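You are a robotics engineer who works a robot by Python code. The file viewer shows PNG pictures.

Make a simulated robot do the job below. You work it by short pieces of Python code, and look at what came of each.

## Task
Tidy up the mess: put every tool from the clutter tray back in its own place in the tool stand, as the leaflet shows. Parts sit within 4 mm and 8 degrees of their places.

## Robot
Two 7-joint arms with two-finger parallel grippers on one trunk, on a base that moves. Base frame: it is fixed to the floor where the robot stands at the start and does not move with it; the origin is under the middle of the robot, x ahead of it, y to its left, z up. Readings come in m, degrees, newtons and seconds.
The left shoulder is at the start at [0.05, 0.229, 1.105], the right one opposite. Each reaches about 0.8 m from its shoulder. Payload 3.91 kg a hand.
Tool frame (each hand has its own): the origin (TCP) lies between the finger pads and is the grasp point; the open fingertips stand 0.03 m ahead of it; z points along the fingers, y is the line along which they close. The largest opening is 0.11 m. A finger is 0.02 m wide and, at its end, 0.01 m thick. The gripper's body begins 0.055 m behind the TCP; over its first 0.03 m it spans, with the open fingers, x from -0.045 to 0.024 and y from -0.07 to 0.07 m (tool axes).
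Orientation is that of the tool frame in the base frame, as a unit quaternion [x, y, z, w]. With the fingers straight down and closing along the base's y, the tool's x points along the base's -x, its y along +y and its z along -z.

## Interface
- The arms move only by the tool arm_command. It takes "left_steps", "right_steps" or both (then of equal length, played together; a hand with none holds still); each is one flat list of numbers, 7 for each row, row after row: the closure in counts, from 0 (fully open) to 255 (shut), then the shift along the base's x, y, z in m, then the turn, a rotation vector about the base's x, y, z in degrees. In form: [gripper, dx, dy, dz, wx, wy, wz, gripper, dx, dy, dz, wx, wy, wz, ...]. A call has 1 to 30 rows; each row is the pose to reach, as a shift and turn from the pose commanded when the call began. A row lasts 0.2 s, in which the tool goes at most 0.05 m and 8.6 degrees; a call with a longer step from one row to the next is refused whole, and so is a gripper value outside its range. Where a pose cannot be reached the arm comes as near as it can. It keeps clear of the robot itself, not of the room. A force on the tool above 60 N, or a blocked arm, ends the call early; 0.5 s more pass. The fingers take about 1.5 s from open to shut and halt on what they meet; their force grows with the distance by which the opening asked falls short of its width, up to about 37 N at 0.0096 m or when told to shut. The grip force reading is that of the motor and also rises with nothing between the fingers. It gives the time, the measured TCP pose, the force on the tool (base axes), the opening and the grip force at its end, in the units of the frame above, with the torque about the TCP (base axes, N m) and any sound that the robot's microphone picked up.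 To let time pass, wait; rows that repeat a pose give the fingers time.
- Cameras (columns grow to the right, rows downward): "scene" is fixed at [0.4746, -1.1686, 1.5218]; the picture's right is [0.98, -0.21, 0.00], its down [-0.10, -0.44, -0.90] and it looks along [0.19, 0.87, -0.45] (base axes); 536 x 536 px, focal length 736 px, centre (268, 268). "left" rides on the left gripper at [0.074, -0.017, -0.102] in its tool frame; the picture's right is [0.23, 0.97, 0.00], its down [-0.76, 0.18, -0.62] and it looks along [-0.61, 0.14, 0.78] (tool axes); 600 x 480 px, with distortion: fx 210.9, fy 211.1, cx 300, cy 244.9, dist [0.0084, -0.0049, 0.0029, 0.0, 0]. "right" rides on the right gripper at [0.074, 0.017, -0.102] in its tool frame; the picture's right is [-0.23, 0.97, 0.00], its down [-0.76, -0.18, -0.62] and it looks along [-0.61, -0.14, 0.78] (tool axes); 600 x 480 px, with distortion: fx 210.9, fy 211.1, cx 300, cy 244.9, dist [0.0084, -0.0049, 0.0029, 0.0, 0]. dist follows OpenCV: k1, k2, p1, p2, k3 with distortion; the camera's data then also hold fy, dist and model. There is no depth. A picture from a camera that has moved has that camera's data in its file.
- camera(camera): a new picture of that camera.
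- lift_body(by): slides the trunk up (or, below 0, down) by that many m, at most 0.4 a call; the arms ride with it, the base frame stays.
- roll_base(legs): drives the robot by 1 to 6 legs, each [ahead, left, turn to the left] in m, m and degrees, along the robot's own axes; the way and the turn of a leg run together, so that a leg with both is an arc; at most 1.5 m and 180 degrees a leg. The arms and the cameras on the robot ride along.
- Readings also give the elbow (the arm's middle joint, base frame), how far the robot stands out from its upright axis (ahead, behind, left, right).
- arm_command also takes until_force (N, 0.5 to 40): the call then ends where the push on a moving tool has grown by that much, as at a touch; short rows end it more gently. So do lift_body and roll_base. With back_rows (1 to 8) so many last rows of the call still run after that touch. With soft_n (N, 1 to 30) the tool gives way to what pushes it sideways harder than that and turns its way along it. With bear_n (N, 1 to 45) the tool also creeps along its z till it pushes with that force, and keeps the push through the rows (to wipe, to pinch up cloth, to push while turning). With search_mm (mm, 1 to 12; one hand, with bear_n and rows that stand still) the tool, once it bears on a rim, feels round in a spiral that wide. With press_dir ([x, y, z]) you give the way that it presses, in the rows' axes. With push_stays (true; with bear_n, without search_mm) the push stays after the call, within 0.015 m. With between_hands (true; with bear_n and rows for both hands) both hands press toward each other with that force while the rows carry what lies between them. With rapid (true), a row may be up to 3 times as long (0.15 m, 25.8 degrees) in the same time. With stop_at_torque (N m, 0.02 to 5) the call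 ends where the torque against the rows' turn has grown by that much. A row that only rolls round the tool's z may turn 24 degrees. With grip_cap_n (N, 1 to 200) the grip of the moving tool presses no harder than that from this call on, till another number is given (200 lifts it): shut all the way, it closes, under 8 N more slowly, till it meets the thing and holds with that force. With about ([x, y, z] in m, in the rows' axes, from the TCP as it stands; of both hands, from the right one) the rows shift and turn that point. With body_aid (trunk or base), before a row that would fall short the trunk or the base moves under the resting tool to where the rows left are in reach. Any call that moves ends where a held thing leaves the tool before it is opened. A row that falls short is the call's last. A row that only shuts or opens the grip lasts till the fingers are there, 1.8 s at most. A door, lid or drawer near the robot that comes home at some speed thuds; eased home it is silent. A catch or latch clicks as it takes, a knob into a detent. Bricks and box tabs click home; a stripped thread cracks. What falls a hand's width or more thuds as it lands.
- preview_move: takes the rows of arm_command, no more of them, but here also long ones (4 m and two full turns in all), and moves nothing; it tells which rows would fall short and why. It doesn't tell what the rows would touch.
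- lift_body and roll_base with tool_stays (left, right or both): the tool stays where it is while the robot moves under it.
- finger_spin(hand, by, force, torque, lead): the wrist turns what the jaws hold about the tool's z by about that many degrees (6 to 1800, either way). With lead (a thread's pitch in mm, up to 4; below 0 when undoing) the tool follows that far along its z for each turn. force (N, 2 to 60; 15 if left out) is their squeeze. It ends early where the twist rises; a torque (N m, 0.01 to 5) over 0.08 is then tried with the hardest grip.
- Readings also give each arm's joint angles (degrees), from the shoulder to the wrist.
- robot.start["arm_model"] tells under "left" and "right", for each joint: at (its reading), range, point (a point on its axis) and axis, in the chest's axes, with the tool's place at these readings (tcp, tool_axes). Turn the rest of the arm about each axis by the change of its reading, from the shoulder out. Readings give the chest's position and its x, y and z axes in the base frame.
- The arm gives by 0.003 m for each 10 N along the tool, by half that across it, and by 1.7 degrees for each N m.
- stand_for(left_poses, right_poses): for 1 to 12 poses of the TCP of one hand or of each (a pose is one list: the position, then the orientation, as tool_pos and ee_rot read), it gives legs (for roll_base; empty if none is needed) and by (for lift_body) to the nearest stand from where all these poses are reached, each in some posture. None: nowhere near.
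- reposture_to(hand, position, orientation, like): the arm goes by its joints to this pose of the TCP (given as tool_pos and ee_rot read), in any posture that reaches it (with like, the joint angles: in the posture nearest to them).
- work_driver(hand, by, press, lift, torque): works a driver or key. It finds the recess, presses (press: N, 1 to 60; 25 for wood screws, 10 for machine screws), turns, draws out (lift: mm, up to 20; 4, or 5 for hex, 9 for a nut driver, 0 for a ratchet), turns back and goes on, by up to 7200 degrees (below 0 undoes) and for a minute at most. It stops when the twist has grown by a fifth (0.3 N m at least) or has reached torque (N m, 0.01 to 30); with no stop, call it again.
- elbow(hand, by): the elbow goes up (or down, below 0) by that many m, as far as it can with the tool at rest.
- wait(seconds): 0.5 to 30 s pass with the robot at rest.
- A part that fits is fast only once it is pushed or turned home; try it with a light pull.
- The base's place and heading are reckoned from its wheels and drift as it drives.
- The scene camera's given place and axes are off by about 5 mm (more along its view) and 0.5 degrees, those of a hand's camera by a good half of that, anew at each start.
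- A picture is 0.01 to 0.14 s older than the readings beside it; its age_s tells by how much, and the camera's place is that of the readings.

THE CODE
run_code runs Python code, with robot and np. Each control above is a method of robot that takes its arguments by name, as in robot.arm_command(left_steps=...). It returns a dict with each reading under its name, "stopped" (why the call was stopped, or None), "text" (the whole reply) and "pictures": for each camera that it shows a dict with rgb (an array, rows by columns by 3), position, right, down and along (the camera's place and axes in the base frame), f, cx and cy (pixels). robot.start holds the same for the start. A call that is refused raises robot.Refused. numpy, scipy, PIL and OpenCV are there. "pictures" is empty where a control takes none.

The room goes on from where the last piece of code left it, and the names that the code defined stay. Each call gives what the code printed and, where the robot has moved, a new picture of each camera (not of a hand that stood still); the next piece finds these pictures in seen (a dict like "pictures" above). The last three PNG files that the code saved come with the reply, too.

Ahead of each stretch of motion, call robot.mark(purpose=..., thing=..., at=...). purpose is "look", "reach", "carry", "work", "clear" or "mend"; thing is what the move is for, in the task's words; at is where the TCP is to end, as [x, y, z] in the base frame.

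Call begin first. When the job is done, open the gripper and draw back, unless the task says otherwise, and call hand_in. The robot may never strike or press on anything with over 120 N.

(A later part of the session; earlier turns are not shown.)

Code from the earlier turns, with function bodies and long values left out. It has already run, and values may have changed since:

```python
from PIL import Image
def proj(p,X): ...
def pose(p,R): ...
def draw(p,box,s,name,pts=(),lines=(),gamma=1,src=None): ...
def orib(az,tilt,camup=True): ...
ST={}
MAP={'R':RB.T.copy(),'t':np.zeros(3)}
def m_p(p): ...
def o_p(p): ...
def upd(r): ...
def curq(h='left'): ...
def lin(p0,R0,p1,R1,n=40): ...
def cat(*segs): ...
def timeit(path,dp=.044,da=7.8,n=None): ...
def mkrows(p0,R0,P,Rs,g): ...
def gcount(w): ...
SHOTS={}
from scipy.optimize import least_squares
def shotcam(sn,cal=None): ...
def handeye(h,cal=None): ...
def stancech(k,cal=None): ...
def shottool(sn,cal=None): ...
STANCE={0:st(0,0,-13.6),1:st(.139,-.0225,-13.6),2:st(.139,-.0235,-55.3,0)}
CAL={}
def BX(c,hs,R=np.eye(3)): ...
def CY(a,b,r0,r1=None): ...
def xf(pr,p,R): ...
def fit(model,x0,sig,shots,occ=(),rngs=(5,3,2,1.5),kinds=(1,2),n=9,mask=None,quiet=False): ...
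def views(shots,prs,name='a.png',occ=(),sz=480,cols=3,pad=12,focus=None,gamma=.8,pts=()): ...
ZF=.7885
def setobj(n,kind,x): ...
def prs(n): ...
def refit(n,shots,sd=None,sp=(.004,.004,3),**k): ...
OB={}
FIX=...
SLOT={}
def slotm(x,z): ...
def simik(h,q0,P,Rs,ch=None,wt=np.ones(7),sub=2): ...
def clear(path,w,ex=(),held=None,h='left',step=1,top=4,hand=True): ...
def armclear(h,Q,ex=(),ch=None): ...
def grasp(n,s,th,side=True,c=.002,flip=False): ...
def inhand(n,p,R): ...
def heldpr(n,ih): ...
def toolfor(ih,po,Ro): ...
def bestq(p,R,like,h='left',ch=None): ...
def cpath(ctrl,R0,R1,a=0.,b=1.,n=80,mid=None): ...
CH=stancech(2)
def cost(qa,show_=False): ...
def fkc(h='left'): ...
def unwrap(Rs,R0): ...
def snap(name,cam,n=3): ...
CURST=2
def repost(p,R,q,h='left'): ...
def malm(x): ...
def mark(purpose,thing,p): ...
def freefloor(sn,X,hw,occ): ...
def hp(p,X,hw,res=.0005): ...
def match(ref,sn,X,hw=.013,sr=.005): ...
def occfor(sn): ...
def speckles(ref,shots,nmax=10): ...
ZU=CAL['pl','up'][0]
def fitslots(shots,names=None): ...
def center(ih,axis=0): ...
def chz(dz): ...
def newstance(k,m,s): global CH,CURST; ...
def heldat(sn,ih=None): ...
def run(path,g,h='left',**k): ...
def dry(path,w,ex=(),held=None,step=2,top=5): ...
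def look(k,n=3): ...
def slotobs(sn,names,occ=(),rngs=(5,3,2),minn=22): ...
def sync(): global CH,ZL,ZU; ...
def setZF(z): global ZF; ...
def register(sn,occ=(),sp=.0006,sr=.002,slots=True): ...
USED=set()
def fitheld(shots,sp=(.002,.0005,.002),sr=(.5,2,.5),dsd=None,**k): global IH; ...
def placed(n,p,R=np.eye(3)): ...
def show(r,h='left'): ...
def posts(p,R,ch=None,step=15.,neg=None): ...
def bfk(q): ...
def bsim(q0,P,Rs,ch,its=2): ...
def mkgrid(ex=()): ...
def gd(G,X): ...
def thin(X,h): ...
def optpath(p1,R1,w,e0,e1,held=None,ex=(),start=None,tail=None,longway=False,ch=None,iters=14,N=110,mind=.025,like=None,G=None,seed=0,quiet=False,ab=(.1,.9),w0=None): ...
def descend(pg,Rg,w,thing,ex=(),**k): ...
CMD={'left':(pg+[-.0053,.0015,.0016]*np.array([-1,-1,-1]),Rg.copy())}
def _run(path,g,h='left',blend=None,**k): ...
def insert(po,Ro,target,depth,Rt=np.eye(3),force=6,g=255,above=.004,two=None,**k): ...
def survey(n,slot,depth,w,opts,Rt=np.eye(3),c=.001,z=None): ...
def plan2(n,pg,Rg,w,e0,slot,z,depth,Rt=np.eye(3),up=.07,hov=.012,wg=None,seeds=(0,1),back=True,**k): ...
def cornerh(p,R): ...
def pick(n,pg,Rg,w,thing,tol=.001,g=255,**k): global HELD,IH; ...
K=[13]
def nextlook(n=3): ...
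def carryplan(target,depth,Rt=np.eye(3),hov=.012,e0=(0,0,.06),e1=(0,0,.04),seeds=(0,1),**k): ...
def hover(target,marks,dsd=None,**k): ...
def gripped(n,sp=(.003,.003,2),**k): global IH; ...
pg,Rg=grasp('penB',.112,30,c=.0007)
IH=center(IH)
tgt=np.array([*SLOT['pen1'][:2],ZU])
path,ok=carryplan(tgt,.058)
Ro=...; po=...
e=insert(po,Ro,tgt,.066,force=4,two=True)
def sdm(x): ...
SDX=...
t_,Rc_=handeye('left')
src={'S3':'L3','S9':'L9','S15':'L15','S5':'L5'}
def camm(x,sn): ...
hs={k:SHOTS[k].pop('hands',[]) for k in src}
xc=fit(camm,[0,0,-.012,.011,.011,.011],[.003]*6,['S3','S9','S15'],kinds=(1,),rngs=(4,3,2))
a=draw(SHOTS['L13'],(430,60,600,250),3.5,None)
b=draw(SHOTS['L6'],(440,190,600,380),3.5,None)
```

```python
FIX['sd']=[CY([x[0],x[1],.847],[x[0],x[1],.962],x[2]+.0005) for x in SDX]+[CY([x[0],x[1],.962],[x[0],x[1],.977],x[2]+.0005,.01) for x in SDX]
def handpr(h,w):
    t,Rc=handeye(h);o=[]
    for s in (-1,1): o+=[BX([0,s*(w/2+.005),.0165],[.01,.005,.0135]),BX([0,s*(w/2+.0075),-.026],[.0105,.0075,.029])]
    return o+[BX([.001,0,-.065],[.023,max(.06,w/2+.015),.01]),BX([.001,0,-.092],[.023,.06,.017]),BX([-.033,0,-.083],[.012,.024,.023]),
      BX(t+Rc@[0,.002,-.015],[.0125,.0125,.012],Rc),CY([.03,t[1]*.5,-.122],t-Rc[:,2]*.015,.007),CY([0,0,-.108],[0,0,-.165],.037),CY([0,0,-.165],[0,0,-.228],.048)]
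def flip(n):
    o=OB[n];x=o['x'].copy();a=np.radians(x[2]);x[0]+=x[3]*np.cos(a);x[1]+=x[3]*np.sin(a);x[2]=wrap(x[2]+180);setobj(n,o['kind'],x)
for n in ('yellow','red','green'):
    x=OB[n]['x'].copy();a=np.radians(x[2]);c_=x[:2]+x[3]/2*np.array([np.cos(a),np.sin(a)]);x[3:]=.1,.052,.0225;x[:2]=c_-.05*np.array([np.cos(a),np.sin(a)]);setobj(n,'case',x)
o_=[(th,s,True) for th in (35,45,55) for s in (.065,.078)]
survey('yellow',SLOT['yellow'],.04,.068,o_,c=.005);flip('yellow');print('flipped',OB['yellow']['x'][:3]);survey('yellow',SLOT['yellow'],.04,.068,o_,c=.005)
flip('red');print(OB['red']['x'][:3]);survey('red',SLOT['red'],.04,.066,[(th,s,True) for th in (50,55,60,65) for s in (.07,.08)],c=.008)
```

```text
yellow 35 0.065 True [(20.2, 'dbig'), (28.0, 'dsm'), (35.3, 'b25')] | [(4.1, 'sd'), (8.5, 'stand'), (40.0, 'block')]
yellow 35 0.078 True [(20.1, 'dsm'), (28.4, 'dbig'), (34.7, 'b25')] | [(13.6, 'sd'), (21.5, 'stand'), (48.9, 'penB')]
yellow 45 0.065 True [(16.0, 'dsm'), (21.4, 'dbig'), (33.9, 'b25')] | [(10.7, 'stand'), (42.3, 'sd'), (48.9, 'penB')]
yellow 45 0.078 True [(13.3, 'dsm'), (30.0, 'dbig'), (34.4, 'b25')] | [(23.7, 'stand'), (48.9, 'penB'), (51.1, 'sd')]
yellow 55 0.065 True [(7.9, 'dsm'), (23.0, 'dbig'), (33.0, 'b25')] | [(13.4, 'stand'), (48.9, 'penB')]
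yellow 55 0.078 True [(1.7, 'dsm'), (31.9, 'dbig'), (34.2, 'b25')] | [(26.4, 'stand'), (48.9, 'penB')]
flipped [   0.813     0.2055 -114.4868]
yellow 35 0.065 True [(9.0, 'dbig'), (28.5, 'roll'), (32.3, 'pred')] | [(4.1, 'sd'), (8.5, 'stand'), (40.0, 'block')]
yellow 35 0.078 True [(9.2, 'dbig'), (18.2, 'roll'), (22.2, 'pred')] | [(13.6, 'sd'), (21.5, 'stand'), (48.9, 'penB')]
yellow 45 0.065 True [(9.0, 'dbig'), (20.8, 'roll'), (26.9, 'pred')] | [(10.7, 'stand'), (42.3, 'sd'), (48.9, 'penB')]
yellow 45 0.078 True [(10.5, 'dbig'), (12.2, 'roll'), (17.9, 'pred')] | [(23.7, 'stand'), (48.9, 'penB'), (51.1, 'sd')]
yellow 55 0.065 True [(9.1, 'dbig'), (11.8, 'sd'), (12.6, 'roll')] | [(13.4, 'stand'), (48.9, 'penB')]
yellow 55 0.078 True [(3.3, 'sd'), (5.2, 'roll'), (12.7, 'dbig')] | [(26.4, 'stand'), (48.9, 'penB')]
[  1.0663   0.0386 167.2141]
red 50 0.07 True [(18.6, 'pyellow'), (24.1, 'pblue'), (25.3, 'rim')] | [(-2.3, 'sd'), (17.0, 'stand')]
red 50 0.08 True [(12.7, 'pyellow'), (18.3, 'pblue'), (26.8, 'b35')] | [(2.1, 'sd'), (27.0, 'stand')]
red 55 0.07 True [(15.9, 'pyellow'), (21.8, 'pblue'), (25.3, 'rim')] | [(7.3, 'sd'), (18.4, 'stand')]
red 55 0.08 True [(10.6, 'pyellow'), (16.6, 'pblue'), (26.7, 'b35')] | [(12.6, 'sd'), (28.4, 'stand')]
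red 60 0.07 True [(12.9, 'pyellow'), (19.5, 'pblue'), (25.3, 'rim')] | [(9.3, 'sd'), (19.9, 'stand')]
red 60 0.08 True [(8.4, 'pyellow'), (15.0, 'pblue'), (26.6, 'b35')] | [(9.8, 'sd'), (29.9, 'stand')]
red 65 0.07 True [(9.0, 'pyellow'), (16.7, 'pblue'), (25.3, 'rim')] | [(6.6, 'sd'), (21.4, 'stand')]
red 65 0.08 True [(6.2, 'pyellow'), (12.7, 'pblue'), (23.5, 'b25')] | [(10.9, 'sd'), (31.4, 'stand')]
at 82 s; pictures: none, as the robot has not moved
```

```python
a=draw(SHOTS['S3'],(0,380,150,536),4,None,gamma=.55);b=draw(SHOTS['S9'],(0,380,150,536),4,None,gamma=.55);Image.fromarray(np.hstack([a,b])).save('a.png')
a=draw(SHOTS['L3'],(120,0,320,60),6,None,gamma=.55);b=draw(SHOTS['R1'],(120,0,320,60),6,None,gamma=.55);Image.fromarray(np.vstack([a,b])).save('b.png')
a=draw(SHOTS['L12'],(0,180,180,380),3.5,None,gamma=.55);b=draw(SHOTS['R7'],(0,280,180,480),3.5,None,gamma=.55);Image.fromarray(np.hstack([a,b])).save('c.png')
for k in (2,):
    o,Rb=stancech(k)
    for y in (.12,-.12): X=o*[1,1,0]+Rb@[.22,y,.66];print(X,proj(SHOTS['S3'],X),proj(SHOTS['L3'],X))
```

```text
[ 0.3629 -0.1361  0.66  ] [ 83.5698 425.0826] [234.4166  23.0912]
[ 0.1656 -0.2727  0.66  ] [-22.1129 510.1557] [ 61.1629 -26.4541]
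at 82 s; pictures: a.png, b.png, c.png
```

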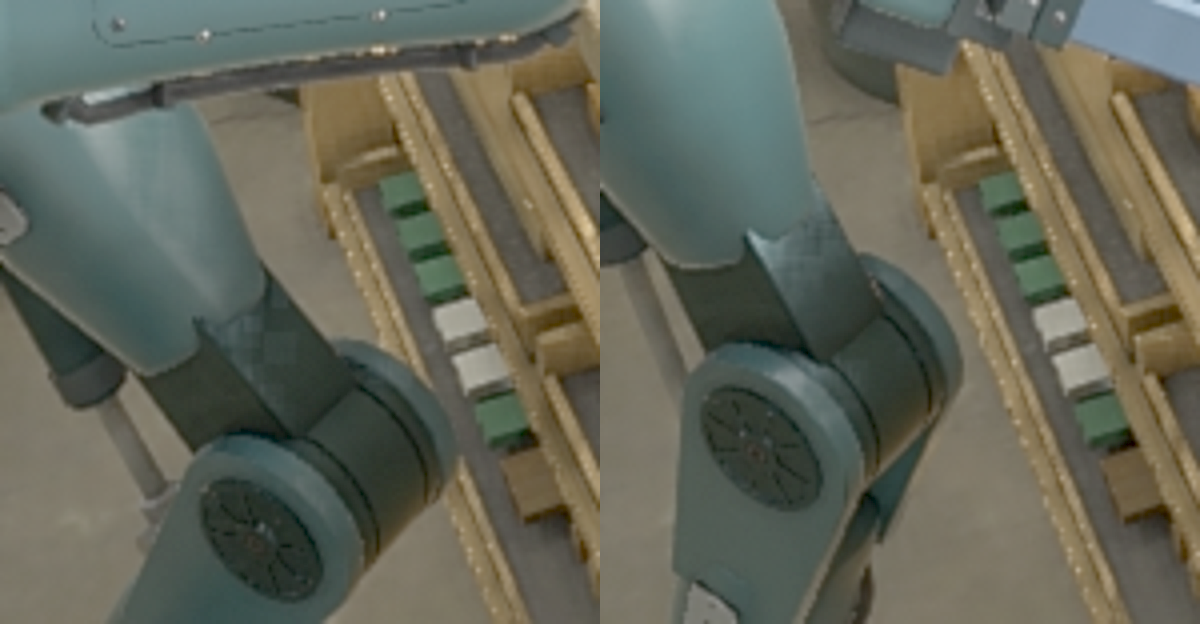

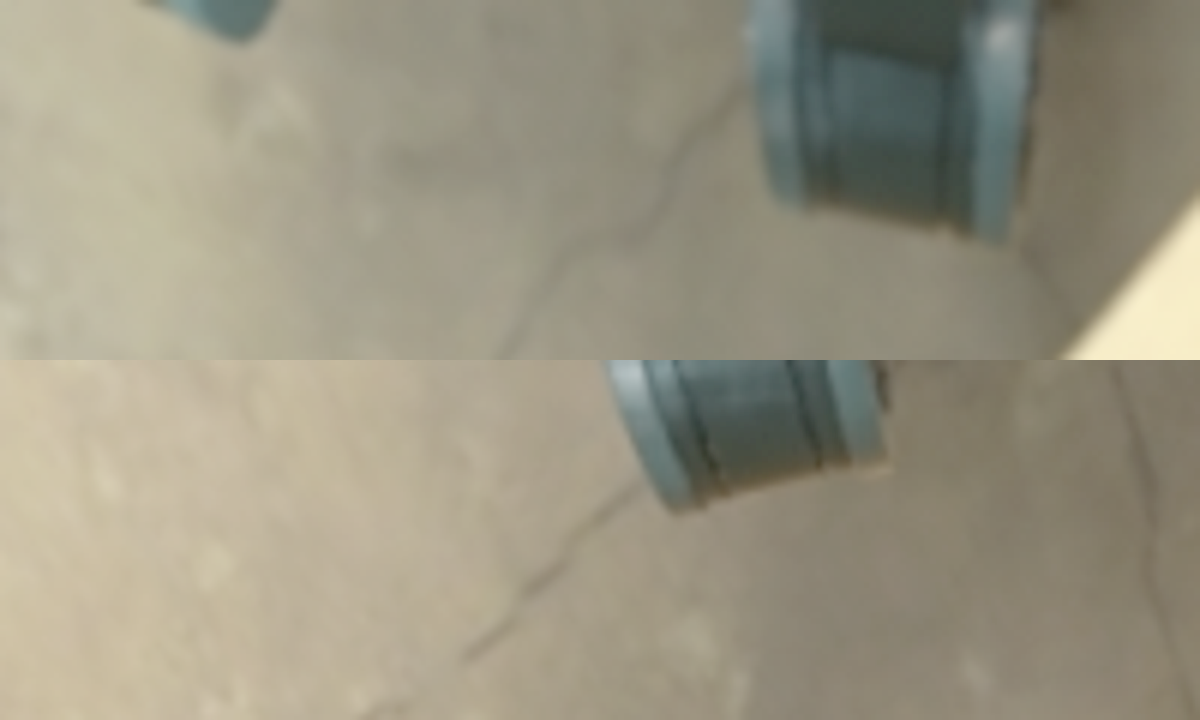

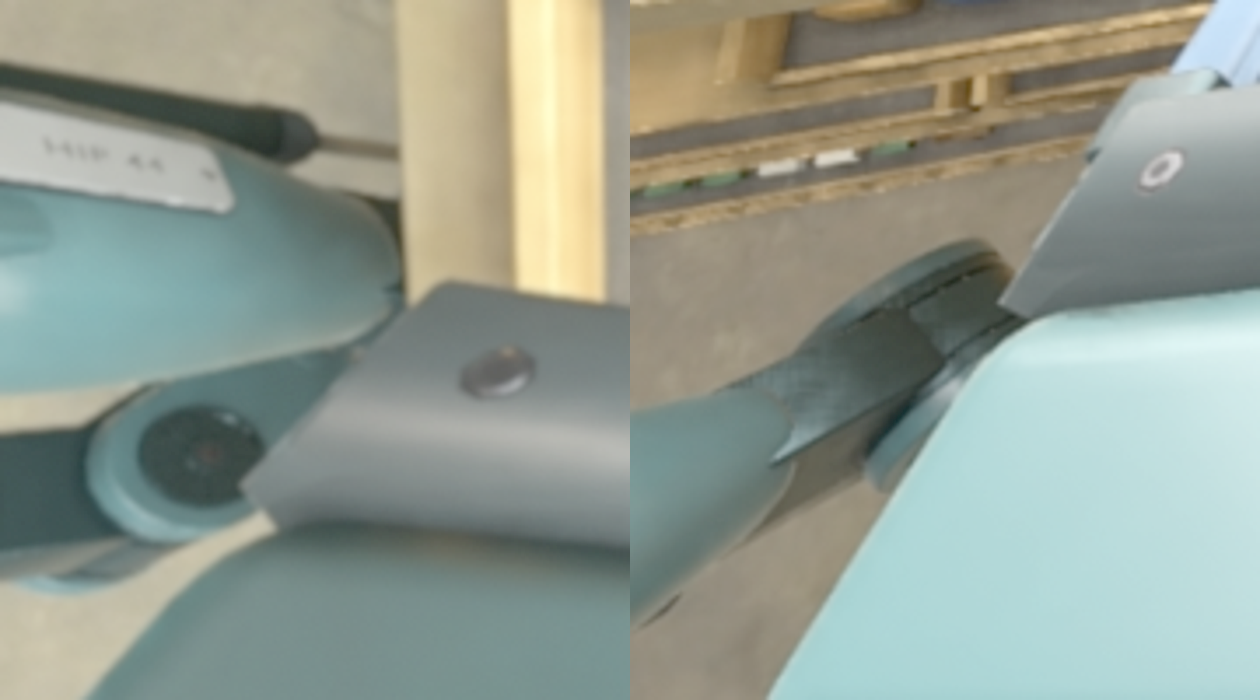

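```python
def kneem(x,sn):
    o,Rb=stancech(2 if sn in ('L3','S3') else 1);s=-1 if sn=='R1' else 1
    return xf([CY([x[0],s*(x[1]-x[3]),x[2]],[x[0],s*(x[1]+x[3]),x[2]],x[4])],o*[1,1,0],Rb)
o,Rb=stancech(2)
def res(x):
    r=list(proj(SHOTS['S3'],o*[1,1,0]+Rb@[x[0],x[1]-x[3],x[2]])-[63.75,515])
    for sn,k,s,uvs in (('L3',2,1,[(249.2,34.2),(286.7,40.8)]),('R1',1,-1,[(268,17),(232.5,25.5)])):
        oo,RR=stancech(k);c=RR.T@(SHOTS[sn]['position']-oo*[1,1,0]);d=np.array([x[0]-c[0],x[2]-c[2]]);d/=np.linalg.norm(d);nrm=np.array([-d[1],d[0]])
        for sy,uv in zip((-1,1),uvs): r+=list(proj(SHOTS[sn],oo*[1,1,0]+RR@[x[0]+x[4]*nrm[0],s*(x[1]+sy*x[3]),x[2]+x[4]*nrm[1]])-uv)
    return np.array(r)
f=least_squares(res,[.2,.13,.5,.05,.05]);print(f.x,f.fun.round(1));xk=f.x
f2=least_squares(lambda y: proj(SHOTS['S9'],o*[1,1,0]+Rb@[y[0],xk[1]-xk[3],y[1]])-[39.25,493.75],[.15,.55]);print(f2.x)
for dz in (-.1,-.2):
    print(robot.stand_for(left_poses=[pose(o_p([1.03,.362,.81]),MAP['R'].T@orib(0,60+dz*50+5))])['text'])
```

```text
[0.1531 0.1442 0.4269 0.0446 0.0526] [ 0.4 -0.6  1.1 -2.   0.6  3.1  0.5 -2.5  2.1  0.9]
[0.0904 0.4516]
legs: [[-0.225, 0.15, 0.0]]
by: -0.3
legs: [[-0.225, 0.15, 0.0]]
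by: -0.3
at 82 s; pictures: scene
```

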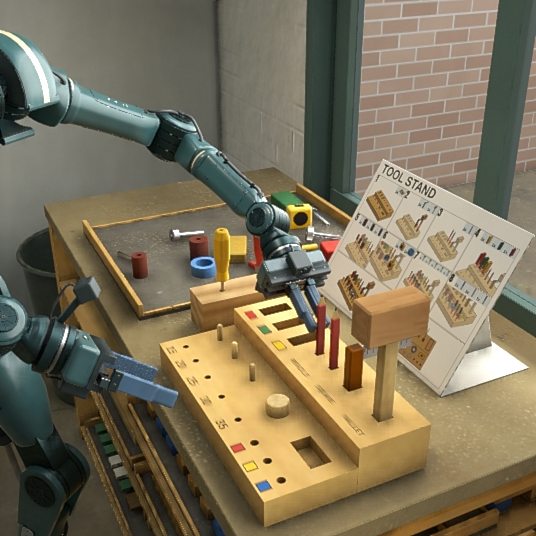

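```python
pg,Rg=grasp('yellow',.075,45,c=.005);print(clear((pg,Rg),.066,ex=['table']))
p0,R0_=fkc()
path=plan2('yellow',pg,Rg,.05,-R0_[:,2]*.045,SLOT['yellow'],ZU,.04,wg=.053)
cl=clear(path,.066,ex=['penB'],step=2);print(cl)
if cl[0][0]>20:
    mark('clear','pencil',path[0][-1])
    r=run(path,(gcount(.026),gcount(.066),.2,.7),gstart=gcount(.026))
    sh_=nextlook();refit('yellow',sh_[:1],sd=[.002,.001,0])
    views(sh_[1:],prs('penB'),'a.png',sz=400,occ=FIX['stand']);views(sh_[:1],prs('yellow'),'b.png',sz=500)
```

```text
[(7.0, 'yellow', 0, (-10, 33, 30)), (10.7, 'dbig', 0, (10, -48, 3)), (14.2, 'roll', 0, (-10, -48, -11)), (19.9, 'pred', 0, (-10, 40, 3))]
cost 22.9 rows 18 endq [ 42.  78. -89.  89.  49. -81. -29.] margin [104.  57.  58.  35.  60.  19. 131.] mid clear 38 arm 20 ikerr 1.1 zmax 1.04
cost 23.0 rows 18 endq [ 42.  78. -89.  89.  49. -81. -29.] margin [103.  53.  58.  35.  60.  21. 131.] mid clear 36 arm 20 ikerr 1.7 zmax 1.05
[(18.0, 'penB', 0, (-10, -25, 30)), (27.2, 'sd', 3, (46, 14, -228)), (30.0, 'stand', 0, (101, -10, -115)), (39.6, 'dbig', 117, (-10, -35, 30))]
every row is in reach
cost 20.8 rows 16 endq [ 49.  61. -69.  87.  85. -30. -18.] margin [106.  62.  58.  49.  76.  26. 133.] mid clear 35 arm 30 ikerr 0.5 zmax 1.02
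[(27.4, 'sd', 2, (46, 14, -228)), (30.0, 'stand', 0, (101, -10, -115)), (32.4, 'dbig', 118, (-10, -43, 30)), (47.6, 'penA', 0, (-10, -33, 30))]
t 86.8  | p [0.7779 0.1257 0.8932] F [-0.4 -0.  -0.1] T [0.04 0.01 0.04] open 0.0661 gf 0.0 q [ 42.  87. -80.  99.  51. -89. -34.] elb [0.62 0.22 1.21]
  err mm [1.9 0.8 0.8] deg [0.02 0.19 0.21] cmd-fk [-1.9 -0.8 -0.8] trunk 0.046
fit [   0.8137    0.2041 -114.9427    0.0986    0.0531    0.0225] sd [0.0002 0.0002 0.2526 0.0002 0.0003 0.    ] {'L18': (53, 0.3)}
at 87 s; pictures: scene, left, a.png, b.png
```

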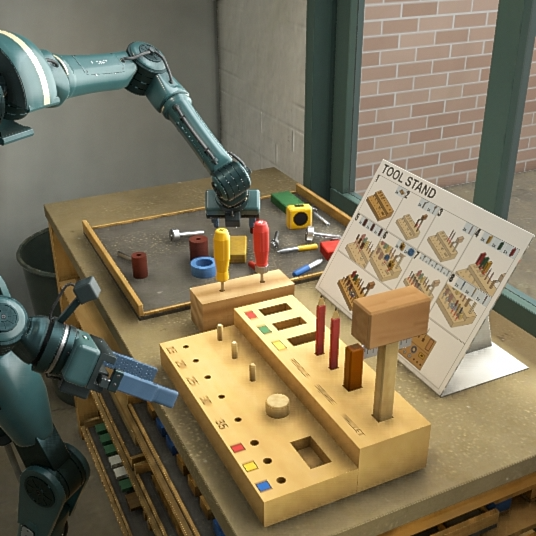

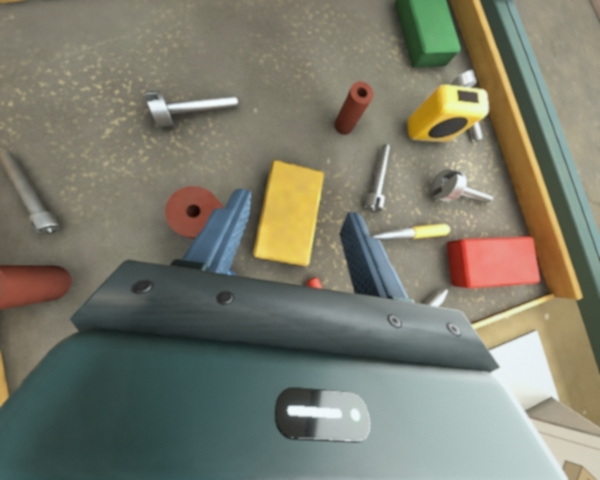

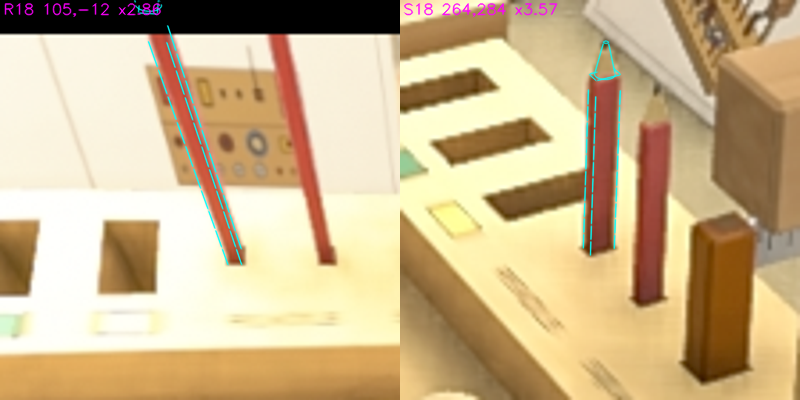

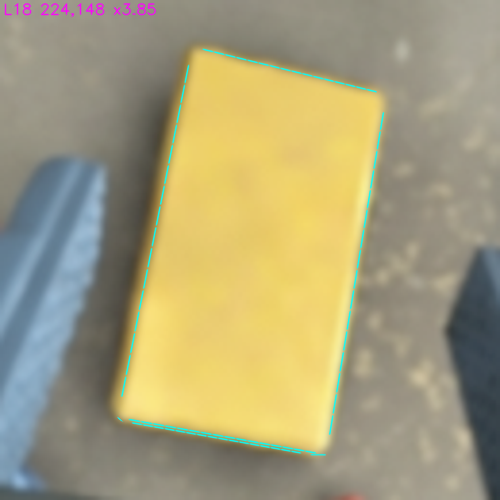

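```python
pg,Rg=grasp('yellow',.075,45,c=.005)
pick('yellow',pg,Rg,.066,'yellow case',tol=.0025);sn=gripped('yellow')
assert .05<ST['left_opening']<.056
IH=center(IH);tgt=np.array([*SLOT['yellow'][:2],ZU])
path,ok=carryplan(tgt,.04)
if ok:
    mark('carry','yellow case',path[0][-1]-[0,0,.05]);r=run(path,255)
    po,Ro,sh_=hover(tgt,slotm(SLOT['yellow'],ZU),dsd=[.002,.001,.001])
```

```text
[(6.4, 'yellow', 60, (-10, -33, 30)), (11.4, 'dbig', 76, (10, -48, 3)), (15.9, 'roll', 76, (-10, -48, -11)), (21.1, 'pred', 76, (-10, 40, 3))]

  err mm [ 0.5 -0.5  0.5] deg [ 0.41 -0.13  0.25] cmd-fk [-1.5  0.1 -0.9] trunk 0.046
  corner above floor 5.6 F [ 0.1 -0.4 -0.2]
t 89.1  | p [0.7759 0.1238 0.8226] F [0.1 0.3 0.4] T [-0.01  0.02  0.02] open 0.0538 gf 36.8 q [ 42.  78. -89.  89.  48. -82. -29.] elb [0.64 0.19 1.17]
  corner above floor 5.9
fit [   0.8143    0.2042 -114.3334    0.0986    0.0531    0.0225] sd [0.0002 0.0001 0.206  0.     0.     0.    ] {'L19': (53, 0.44)}
in hand [0.0473 0.0002 0.0803]
cost 20.8 rows 16 endq [ 47.  61. -66.  87.  83. -32. -18.] margin [107.  65.  58.  49.  74.  25. 133.] mid clear 28 arm 30 ikerr 0.6 zmax 1.01
cost 20.8 rows 16 endq [ 48.  61. -67.  87.  84. -31. -18.] margin [106.  62.  58.  47.  76.  25. 133.] mid clear 38 arm 30 ikerr 0.5 zmax 1.01
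[(15.3, 'pred', 0, (-25, 27, 13)), (16.0, 'roll', 0, (-10, -42, -11)), (17.5, 'dbig', 0, (10, -42, 3)), (19.5, 'stand', 117, (39, -27, 88))]
every row is in reach
t 92.7  | p [ 0.71   -0.3039  0.9626] F [ 0.5 -0.9 -1. ] T [0.01 0.03 0.03] open 0.0538 gf 36.6 q [ 52.  64. -65.  93.  84. -38. -14.] elb [0.65 0.12 1.15]
  err mm [-0.1  1.   3.3] deg [ 0.27  0.38 -0.18] cmd-fk [ 0.1 -1.  -3.3] trunk 0.046
  R20 14 marks, rms 0.09 corr [ 0.   0.2 -2.1  0.1  1.5 -0.4]
  L20 8 marks, rms 0.14 corr [ 0.   1.  -2.1  3.4 -1.6  0. ]
shift [-0.  -0.8 -0.2] turn [ 0.6 -0.4 -0.2] d [98.9 52.6 22.6] | end [ 0.7086 -0.3264  0.8712] axis [ 0.015 -0.002  1.   ] yaw -0.5
off [-2.1  2.4 13.3]
at 93 s; pictures: scene, left, a.png
```

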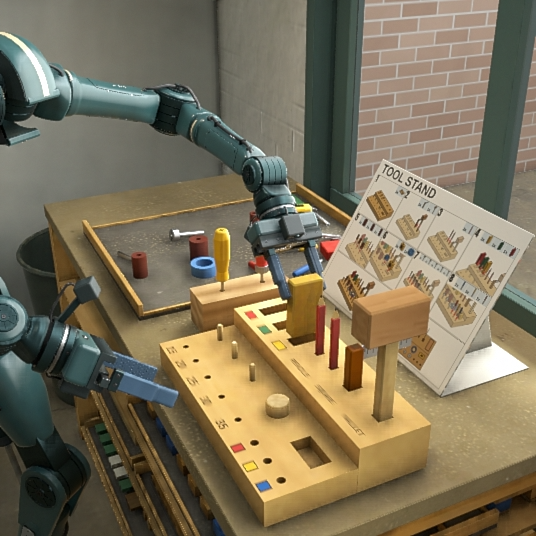

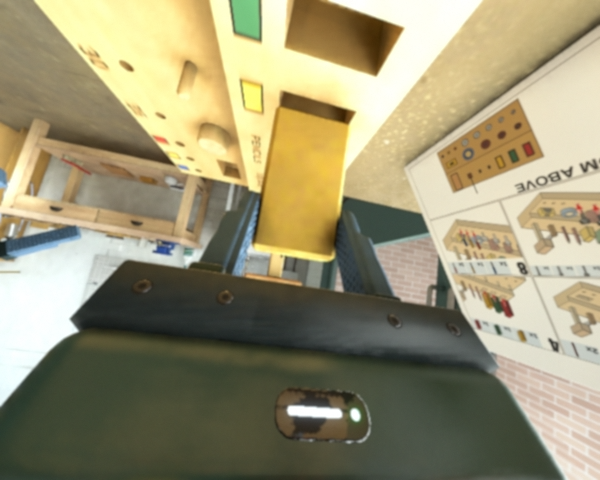

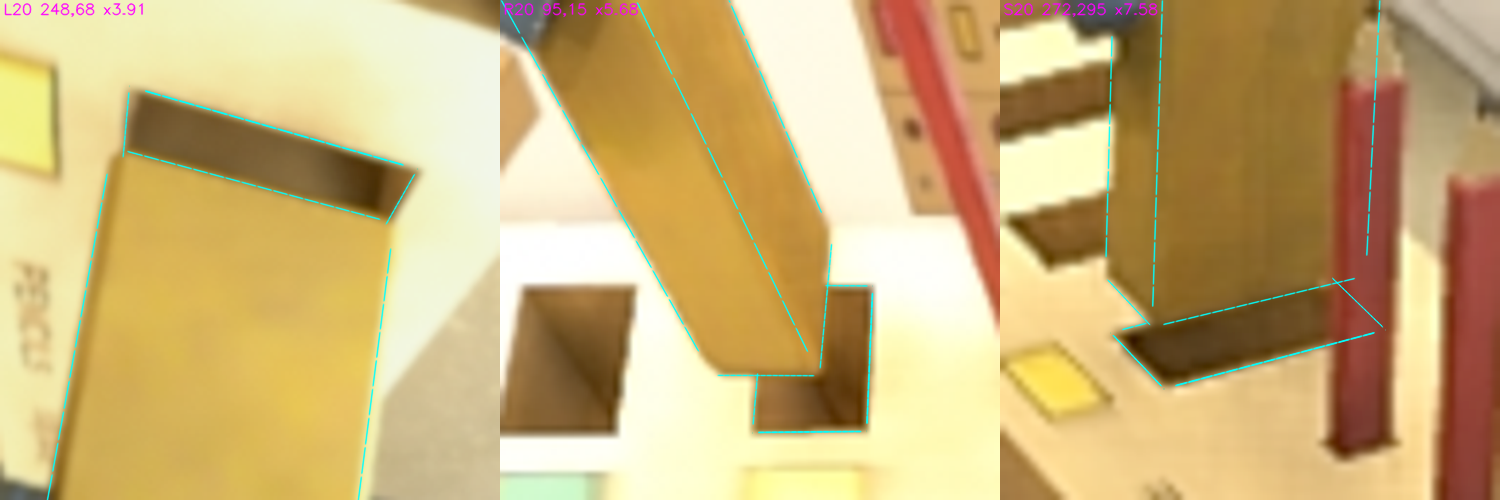

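```python
e=insert(po,Ro,tgt,.052,force=5,two=True)
print(ST['trunk travel left (down, up)'],m_p(ST['chest position']))
```

```text
err mm [-0.1  0.1 -0.2] deg [-0.14  0.16 -0.23] cmd-fk [ 0.1 -1.  -3.1] trunk 0.046
  at rim [-0.4 -0.1  4.9]
t 96.3 STOP: stopped in row 11 (left hand): the force on the tool changed by as much as was asked; the  | p [ 0.7114 -0.307   0.911 ] F [-0.3  0.9  0.8] T [ 0.03  0.14 -0.08] open 0.0538 gf 36.6 q [ 48.  60. -66.  88.  81. -32. -16.] elb [0.65 0.11 1.13]
  err mm [ 0.  -1.4 14.1] deg [ 0.33 -0.08  0.05] cmd-fk None trunk 0.049
  end rel. to rim [  0.1  -0.8 -38. ]
[-0.454, 0.049] [ 0.138  -0.0225  1.2349]
at 96 s; pictures: scene, left
```

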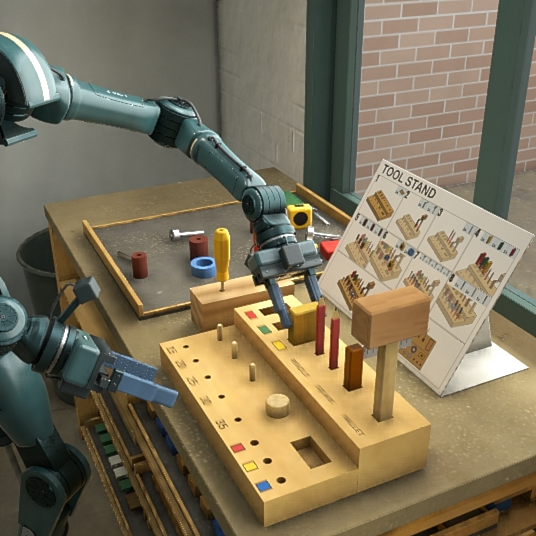

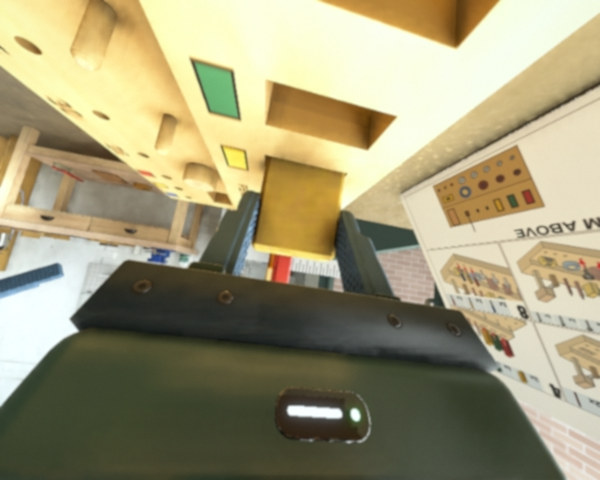

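```python
placed('yellow',[*SLOT['yellow'][:2],ZU-.0395]);USED.add('yellow');HELD=None
TRK=[.046]
def autostance(sd=.0007):
    t=ST['trunk travel left (down, up)'][1]
    if abs(t-TRK[0])>5e-4: newstance(max(STANCE)+1,CAL['st',CURST]+[0,0,TRK[0]-t,0],[.0005,.0005,sd,.0005]);TRK[0]=t
_upd=upd
def upd(r): _upd(r);autostance();return r
autostance();print(CH[0])
refit('green',['L18','L7','L6','L5','R2'],sd=.001);refit('tape',['L18','R2','S0'],sd=.002)
def endgrasp(n,th,du=0,c=.005,az=None):
    o=OB[n];L=o['d'][0] if o['kind']=='case' else o['d'][0]+o['d'][2];ctr=o['p']+o['R'][:,2]*L/2
    a=np.degrees(np.arctan2(o['R'][1,2],o['R'][0,2]));a=wrap(a-90) if abs(wrap(a-90))<90 else wrap(a+90);R=orib(a,th,True)
    g=ctr+du*np.array([np.cos(np.radians(a)),np.sin(np.radians(a)),0]);g[2]=ZF+c;return g-R@[.01*np.sign(-R[2,0]),0,.03],R
for th in (50,58,65):
    p,R=endgrasp('green',th,-.005);print(th,p,[a[:2] for a in clear((p,R),.11,ex=['table'])])
    for z in (1.09,1.06,1.03,1.0):
        ch=(np.array([*CH[0][:2],z]),CH[1]);qq=bestq(p,R,np.array([50,100,-70,40,60,-30,-100]),ch=ch);print('   ',z,None if qq is None else qq.round(),end='')
    print()
```

```text
[ 0.139  -0.0235  1.2322]
fit [ 1.0298  0.3137 87.3689  0.1012  0.0543  0.0232] sd [0.0003 0.0003 0.194  0.0003 0.0002 0.0002] {'L18': (42, 0.39), 'L7': (34, 0.3), 'L6': (33, 0.14), 'L5': (37, 0.19), 'R2': (52, 0.35)}
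fit [ 0.9966  0.2316 86.6411  0.0531  0.0569  0.0254] sd [0.0002 0.0002 0.4077 0.0002 0.0003 0.0003] {'L18': (61, 0.59), 'R2': (71, 0.52), 'S0': (74, 0.58)}
50 [1.0106 0.3652 0.8194] [(4.4, 'green'), (13.6, 'rim'), (28.7, 'b20'), (55.5, 'dsm')]
    1.09 None    1.06 [  44.   89. -118.   22.   31.   31.  -64.]    1.03 [ 25.  95. -91.  29.  20.  30. -60.]    1.0 [ 24.  99. -86.  32.  12.  30. -55.]
58 [1.007  0.3654 0.8169] [(4.4, 'green'), (13.6, 'rim'), (31.0, 'b20'), (49.0, 'dsm')]
    1.09 [ 12.  86. -94.  26.  68.  28. -93.]    1.06 [ 19.  92. -97.  33.  65.  26. -95.]    1.03 [  29.   98. -100.   38.   54.   24.  -90.]    1.0 [ 35. 102. -97.  42.  38.  21. -81.]
65 [1.0042 0.3655 0.8142] [(4.4, 'green'), (13.3, 'rim'), (33.1, 'b20'), (46.1, 'dsm')]
    1.09 [  10.   85.  -96.   30.   93.   31. -115.]    1.06 [  21.   92. -103.   37.   91.   30. -117.]    1.03 [  30.   98. -105.   42.   84.   26. -117.]    1.0 [  42.  103. -105.   46.   68.   21. -111.]
at 96 s; pictures: none, as the robot has not moved
```

```python
pg,Rg=endgrasp('green',60,-.005);DZ=CH[0][2]-1.06;pre=pg+[0,0,.07+DZ];p0,R0_=fkc();G=mkgrid()
res=[optpath(pre,Rg,.08,-R0_[:,2]*.05,np.array([-.02,0,.005]),tail=lin(pre,Rg,pre-[0,0,.07],Rg,4),G=G,seed=s_,like=np.array([20,92,-98,34,70,27,-100])) for s_ in (0,1,2)]
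path,c,Q=min(res,key=lambda x:x[1]);print(clear(path,.07,step=3),clear(path,.11,ex=['yellow'],step=3))
Pn,Rn=timeit(cat(path,lin(pre,Rg,pre-[0,0,.07],Rg)));print(len(Pn),robot.preview_move(left_steps=mkrows(p0,R0_,Pn[-30:],Rn[-30:],0))['text'])
chl=(CH[0]-[0,0,DZ],CH[1]);print(armclear('left',Q[-1],ch=chl))
```

```text
cost 32.6 rows 22 endq [  25.   93. -104.   35.   72.   26. -102.] margin [87. 28. 43. 25. 83. 49. 56.] mid clear 29 arm 30 ikerr 2.6 zmax 1.08
cost 34.2 rows 22 endq [  19.   92.  -99.   35.   73.   27. -102.] margin [82. 28. 48. 30. 80. 51. 52.] mid clear 31 arm 30 ikerr 2.8 zmax 1.09
cost 32.7 rows 23 endq [  20.   92.  -99.   35.   73.   27. -102.] margin [82. 27. 48. 29. 78. 46. 47.] mid clear 32 arm 30 ikerr 2.8 zmax 1.09
[(4.5, 'yellow', 6, (-3, 35, 30)), (22.5, 'stand', 0, (10, -45, 30)), (27.8, 'sd', 9, (95, -34, -115)), (48.0, 'penB', 0, (-10, -35, 30))] [(22.3, 'stand', 0, (10, -65, 30)), (27.8, 'sd', 9, (95, -34, -115)), (56.1, 'pegs', 0, (10, -65, 30)), (144.3, 'leaf', 66, (-3, 65, 30))]
24 every row is in reach
[(82, 'table'), (96, 'dsm')]
at 96 s; pictures: scene
```

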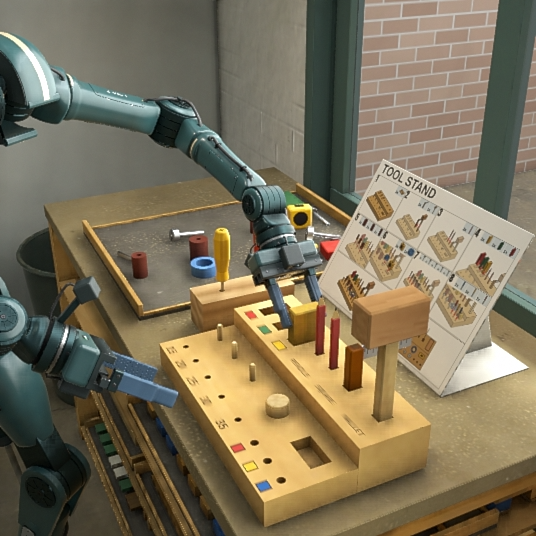

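```python
mark('clear','yellow case',pre)
r=run(path,(gcount(.074),0,0,.4),gstart=gcount(.074))
print(armclear('left',curq(),ch=chl),fkc()[0]-[0,0,DZ])
if not r['stopped'] and armclear('left',curq(),ch=chl)[0][0]>20:
    mark('reach','green case',pg)
    r=upd(robot.lift_body(by=-float(DZ),tool_stays='right'));show(r);show(r,'right');CMD['left']=None;print(CH[0],ST['stands out'])
    sh_=nextlook();register(sh_[1],sp=.002)
    refit('green',sh_[:1],sd=[.002,.001,0]);views(sh_[:1],prs('green'),'b.png',sz=600)
```

```text
t 101.7  | p [1.0064 0.3641 1.0591] F [0.4 0.4 0. ] T [ 0.    0.01 -0.02] open 0.1095 gf 0.0 q [ 21. 103. -92.  44.  57.  23. -93.] elb [0.6  0.26 1.28]
  err mm [ 0.  -1.6 -2.5] deg [-0.09  0.32 -0.11] cmd-fk [-0.   1.6  2.5] trunk 0.049
[(141, 'dsm'), (150, 'table')] [1.0062 0.3638 0.8836]
t 104.9  | p [1.0058 0.3643 0.8867] F [0.3 0.4 1.1] T [0.   0.01 0.01] open 0.1095 gf 0.1 q [ 20. 103. -91.  44.  58.  23. -93.] elb [0.6  0.26 1.11]
t 104.9  | p [ 0.394  -0.4767  0.9705] F [-1.2 -0.1 -0.2] T [ 0.02  0.01 -0.02] open 0.1097 gf 0.1 q [  82.   44.  -80.  117. -131.   48.   24.] elb [-0.05 -0.5   1.03]
[ 0.139  -0.0235  1.0602] [0.588, 0.295, 0.997, 0.494]
  R21 14 marks, rms 0.11 corr [-0.1 -0.3  1.2  0.2  0.1 -0.5]
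fit [ 1.0316  0.3173 87.3948  0.097   0.0517  0.0232] sd [0.0003 0.0003 0.2763 0.0003 0.0003 0.    ] {'L21': (51, 0.17)}
at 105 s; pictures: scene, left, b.png
```

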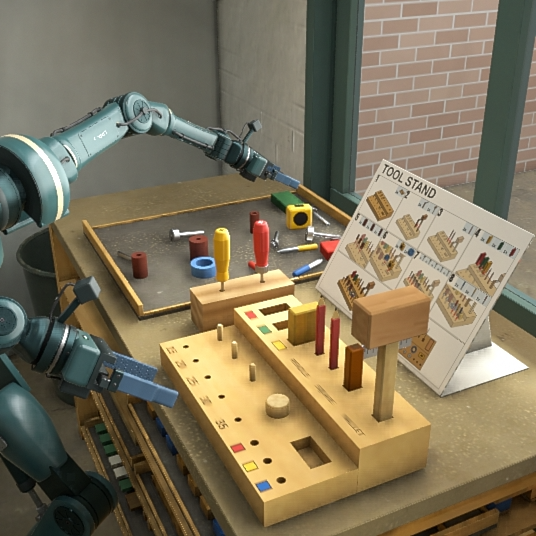

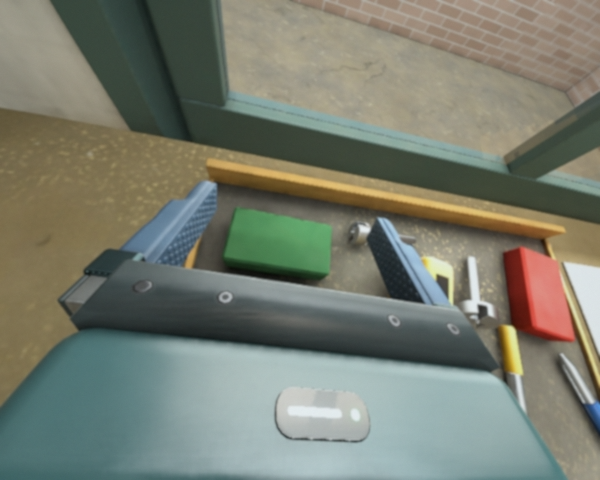

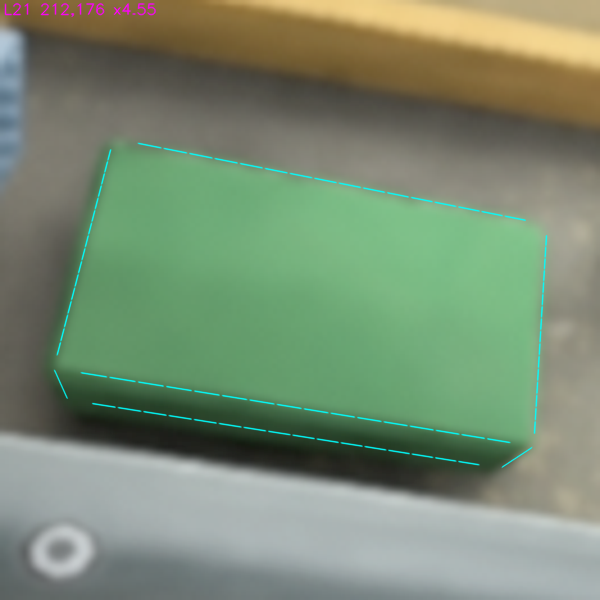

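```python
def rechest(snR):
    """the right arm rests, so its camera's shift is the trunk's"""
    global CH
    k=SHOTS[snR]['stance'];dz=CAL['sh',snR][2]+.0002
    newstance(max(STANCE)+1,CAL['st',k]+[0,0,dz,0],[.0005,.0005,.0005,.0005]);num=snR[1:]
    for c in 'LR':
        if c+num in SHOTS:
            SHOTS[c+num]['stance']=CURST
            if ('sh',c+num) in CAL: CAL['sh',c+num][2]-=dz
            SHOTS[c+num].update(shotcam(c+num))
rechest('R21');refit('green',['L21'],sd=[.002,.001,0])
pg,Rg=endgrasp('green',60,-.003,c=.005)
pick('green',pg,Rg,.11,'green case',tol=.0025)
assert .094<ST['left_opening']<.104
IH=inhand('green',*fkc());p0,R0_=fkc();p1=p0+[-.205,.004,.0005]
path=cpath([p0,p0+[-.005,0,.022],p1+[.012,0,.022],p1],R0_,R0_)
print(clear(path,.1,ex=['green','table'],held=heldpr('green',IH),step=3));Q=simik('left',curq(),path[0][::3],path[1][::3]);print(Q[-1].round(),armclear('left',Q,['green']))
```

```text
fit [ 1.0321  0.3169 87.386   0.0976  0.0518  0.0232] sd [0.0003 0.0003 0.2734 0.0003 0.0003 0.    ] {'L21': (51, 0.16)}
[(6.0, 'green', 60, (-10, -55, 30)), (12.6, 'rim', 76, (-10, -65, 30)), (29.9, 'b20', 76, (10, 65, 30)), (51.8, 'dsm', 76, (-22, 70, -75))]

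  err mm [0.1 0.6 0.6] deg [-0.04 -0.3  -0.34] cmd-fk [-0.1 -0.6 -0.6] trunk 0.221
  corner above floor 5.7 F [ 0.2 -0.3 -0.6]
t 107.1  | p [1.0116 0.3687 0.8168] F [-0.2 -0.3 -1. ] T [-0.03  0.02  0.01] open 0.0993 gf 36.9 q [  22.   90. -103.   30.   72.   28.  -98.] elb [0.61 0.24 1.04]
  corner above floor 4.7
[(13.1, 'rim', 78, (-10, -60, 30)), (28.2, 'b30', 78, (-10, 65, -11)), (32.4, 'b20', 0, (10, 60, 30)), (39.3, 'dsm', 45, (3, 65, 3))]
[  32.  121. -120.   93.  112.   44. -158.] [(80, 'table'), (93, 'b30')]
at 107 s; pictures: scene, left
```

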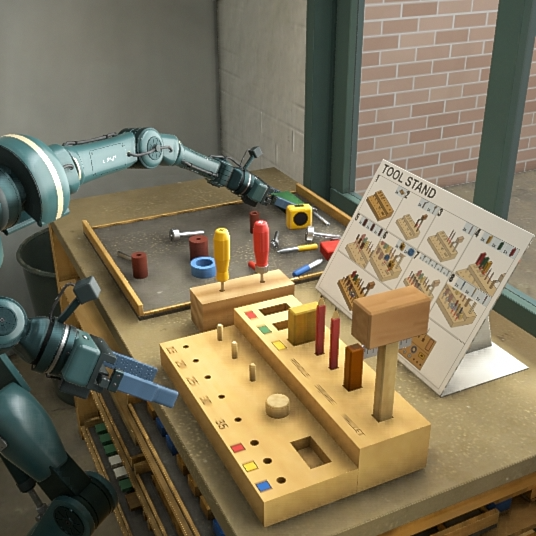

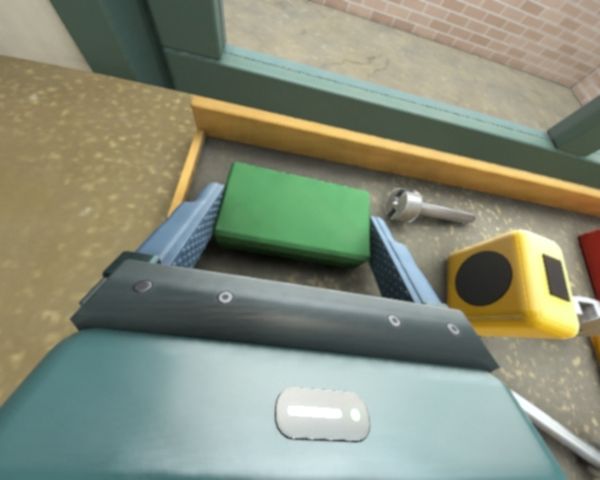

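```python
p1=p0+[-.2,.003,.0005];path=cpath([p0,p0+[-.005,0,.022],p1+[.012,0,.022],p1],R0_,R0_);Q=simik('left',curq(),path[0][::3],path[1][::3])
x0=OB['green']['x'].copy();x=x0.copy();pe=p1+R0_@IH[0];x[:2]=pe[:2];setobj('green','case',x);flip('green');print(OB['green']['x'])
survey('green',SLOT['green'],.04,.068,[(th,.075,True) for th in (40,45,50,55)],c=.005)
pg,Rg=grasp('green',.075,50,c=.005);pre=pg+[0,0,.05]
_=optpath(pre,Rg,.1,np.array([-.01,0,.04]),np.array([0,0,.02]),start=Q[-1],tail=lin(pre,Rg,pg,Rg,4),mind=.02,like=np.array([30,95,-70,65,74,-86,-50]))
print(robot.preview_move(left_steps=mkrows(p0,R0_,*timeit(path),255))['text'])
```

```text
[  0.8366   0.4174 -92.614    0.0976   0.0518   0.0232]
green 40 0.075 True [(16.6, 'dsm'), (37.2, 'b30'), (84.2, 'rim')] | [(0.7, 'sd'), (19.6, 'stand'), (37.7, 'yellow')]
green 45 0.075 True [(9.1, 'dsm'), (34.7, 'b30'), (81.6, 'b25')] | [(1.9, 'sd'), (20.7, 'stand'), (37.7, 'yellow')]
green 50 0.075 True [(2.0, 'dsm'), (31.9, 'b30'), (71.0, 'dbig')] | [(3.3, 'sd'), (22.0, 'stand'), (37.7, 'yellow')]
green 55 0.075 True [(-2.1, 'dsm'), (29.0, 'b30'), (62.1, 'dbig')] | [(5.9, 'sd'), (23.4, 'stand'), (37.7, 'yellow')]
cost 19.9 rows 16 endq [ 24. 105. -69.  78.  71. -78. -49.] margin [75. 13. 27. 47. 51. 33. 14.] mid clear 12 arm 30 ikerr 8.0 zmax 0.91
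every row is in reach
at 107 s; pictures: scene
```

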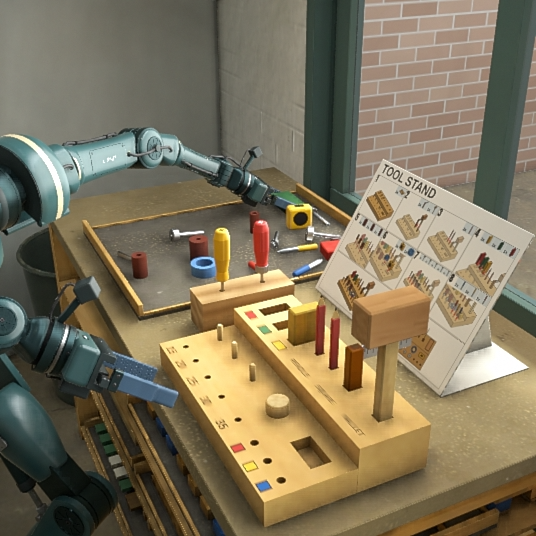

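```python
for th in (58,62,66):
    pg,Rg=grasp('green',.078,th,c=.008);pp,Rp=toolfor(inhand('green',pg,Rg),np.array([*SLOT['green'][:2],ZU-.04]),np.eye(3));print(th,clear((pp,Rp),.068,ex=['green'],top=2))
ctr_t=IH[0]+IH[1][:,2]*.049
for uc in (.82,.80,.78):
  for yaw in (-15,0,10):
    R1=Rz(np.array(float(yaw)))@R0_;c1=np.array([uc,.372,(p0+R0_@ctr_t)[2]+.0005]);p1=c1-R1@ctr_t
    path=cpath([p0,p0+[-.005,0,.025],p1+[.012,0,.025],p1],R0_,R1,.2,.9);Q=simik('left',curq(),path[0][::3],path[1][::3])
    x=x0.copy();x[:2]=(p1+R1@IH[0])[:2];x[2]+=yaw;setobj('green','case',x);flip('green')
    print(uc,yaw,[a[:2] for a in clear((p1,R1),.11,ex=['table','green'],top=2)],[a[:2] for a in clear(grasp('green',.078,62,c=.008),.066,ex=['table','green'],top=3)],Q[-1].round())
```

```text
58 [(6.2, 'sd', 0, (95, -34, -115)), (27.3, 'stand', 0, (10, -44, 30))]
62 [(14.5, 'sd', 0, (95, -34, -115)), (28.5, 'stand', 0, (10, -44, 30))]
66 [(21.9, 'sd', 0, (95, -34, -115)), (29.7, 'stand', 0, (10, -44, 30))]
0.82 -15 [(7.3, 'rim'), (20.9, 'b30')] [(20.0, 'dbig'), (20.2, 'b30'), (30.7, 'dsm')] [  32.  117. -129.   82.   93.   57. -144.]
0.82 0 [(5.9, 'rim'), (21.7, 'b30')] [(2.0, 'dsm'), (24.4, 'b30'), (43.0, 'dbig')] [  33.  122. -122.   94.  112.   45. -158.]
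0.82 10 [(6.8, 'rim'), (24.7, 'b30')] [(-6.3, 'dsm'), (22.6, 'b30'), (51.6, 'b25')] [  29.  122. -116.  100.  131.   43. -169.]
0.8 -15 [(7.3, 'rim'), (12.9, 'b30')] [(8.5, 'b30'), (16.3, 'dbig'), (79.8, 'rim')] [  33.  118. -131.   85.   93.   58. -147.]
0.8 0 [(5.9, 'rim'), (12.6, 'b30')] [(21.9, 'b30'), (22.0, 'dsm'), (32.4, 'dbig')] [  33.  123. -124.   97.  112.   47. -160.]
0.8 10 [(6.8, 'rim'), (14.9, 'b30')] [(0.8, 'dsm'), (19.5, 'b30'), (42.8, 'dbig')] [  29.  123. -118.  103.  131.   46. -170.]
0.78 -15 [(7.3, 'rim'), (12.9, 'b30')] [(9.4, 'b30'), (12.5, 'dbig'), (79.8, 'rim')] [  34.  120. -133.   89.   93.   60. -150.]
0.78 0 [(5.9, 'rim'), (8.5, 'b30')] [(18.1, 'b30'), (27.7, 'dbig'), (91.4, 'rim')] [  33.  124. -126.  100.  112.   50. -162.]
0.78 10 [(6.8, 'rim'), (6.9, 'b30')] [(17.3, 'b30'), (20.6, 'dsm'), (29.1, 'dbig')] [  29.  125. -120.  106.  130.   48. -170.]
at 107 s; pictures: none, as the robot has not moved
```

```python
yaw=-15.;R1=Rz(np.array(yaw))@R0_;c1=np.array([.82,.369,(p0+R0_@ctr_t)[2]+.001]);p1=c1-R1@ctr_t
path=cpath([p0,p0+[-.005,0,.025],p1+[.012,0,.025],p1],R0_,R1,.2,.9)
print(clear(path,.1,ex=['green','table'],held=heldpr('green',IH),step=3))
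mark('carry','green case',p1);r=run(path,255,dp=.035,blend=0)
p,R=fkc();pe=p+R@IH[0];x=x0.copy();x[:2]=pe[:2];x[2]+=yaw;setobj('green','case',x);print('height above rest',(p+R@ctr_t)[2]-(c1[2]-.001));flip('green')
pg,Rg=grasp('green',.078,62,c=.008);pre=pg+[0,0,.055];G=mkgrid()
res=[optpath(pre,Rg,.11,np.array([-.005,0,.045]),np.array([0,0,.02]),tail=lin(pre,Rg,pg,Rg,4),mind=.025,G=G,seed=s_,like=np.array([30,95,-70,65,74,-86,-50])) for s_ in (0,1,2)]
path=min(res,key=lambda x:x[1])[0];print(clear(path,.11,step=3,ex=['table']))
print(robot.preview_move(left_steps=mkrows(p,R,*timeit(cat(path,lin(pre,Rg,pg,Rg))),0))['text'])
```

```text
[(14.9, 'rim', 78, (-10, -60, 16)), (23.3, 'b30', 78, (-10, 65, 3)), (32.4, 'b20', 0, (10, 60, 30)), (55.8, 'dsm', 33, (10, 65, 3))]
t 109.1  | p [0.7979 0.3751 0.8199] F [ 0.3 -0.1 -1.4] T [-0.   -0.02 -0.03] open 0.0993 gf 36.3 q [  32.  118. -127.   84.   93.   56. -145.] elb [0.54 0.29 1.16]
  err mm [-0.3 -2.5  2.2] deg [-0.02  0.27  0.3 ] cmd-fk [ 0.1  2.2 -1.7] trunk 0.221
height above rest 0.0030559991998969638
cost 21.3 rows 16 endq [ 16. 109. -71.  96.  53. -77. -35.] margin [56. 17. 20. 43. 71. 37. 27.] mid clear 28 arm 30 ikerr 1.7 zmax 0.90
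cost 21.3 rows 16 endq [  4. 111. -64.  96.  56. -74. -33.] margin [62. 17. 20. 43. 71. 41. 27.] mid clear 24 arm 30 ikerr 1.9 zmax 0.90
cost 21.1 rows 16 endq [ 18. 109. -72.  96.  52. -78. -36.] margin [62. 21. 20. 43. 69. 36. 27.] mid clear 19 arm 30 ikerr 5.0 zmax 0.90
[(5.9, 'green', 3, (-10, 55, 23)), (13.3, 'rim', 0, (-10, -65, 23)), (19.6, 'b30', 0, (-10, 70, 3)), (43.4, 'dsm', 117, (-10, 70, -4))]
every row is in reach
at 109 s; pictures: scene, left
```

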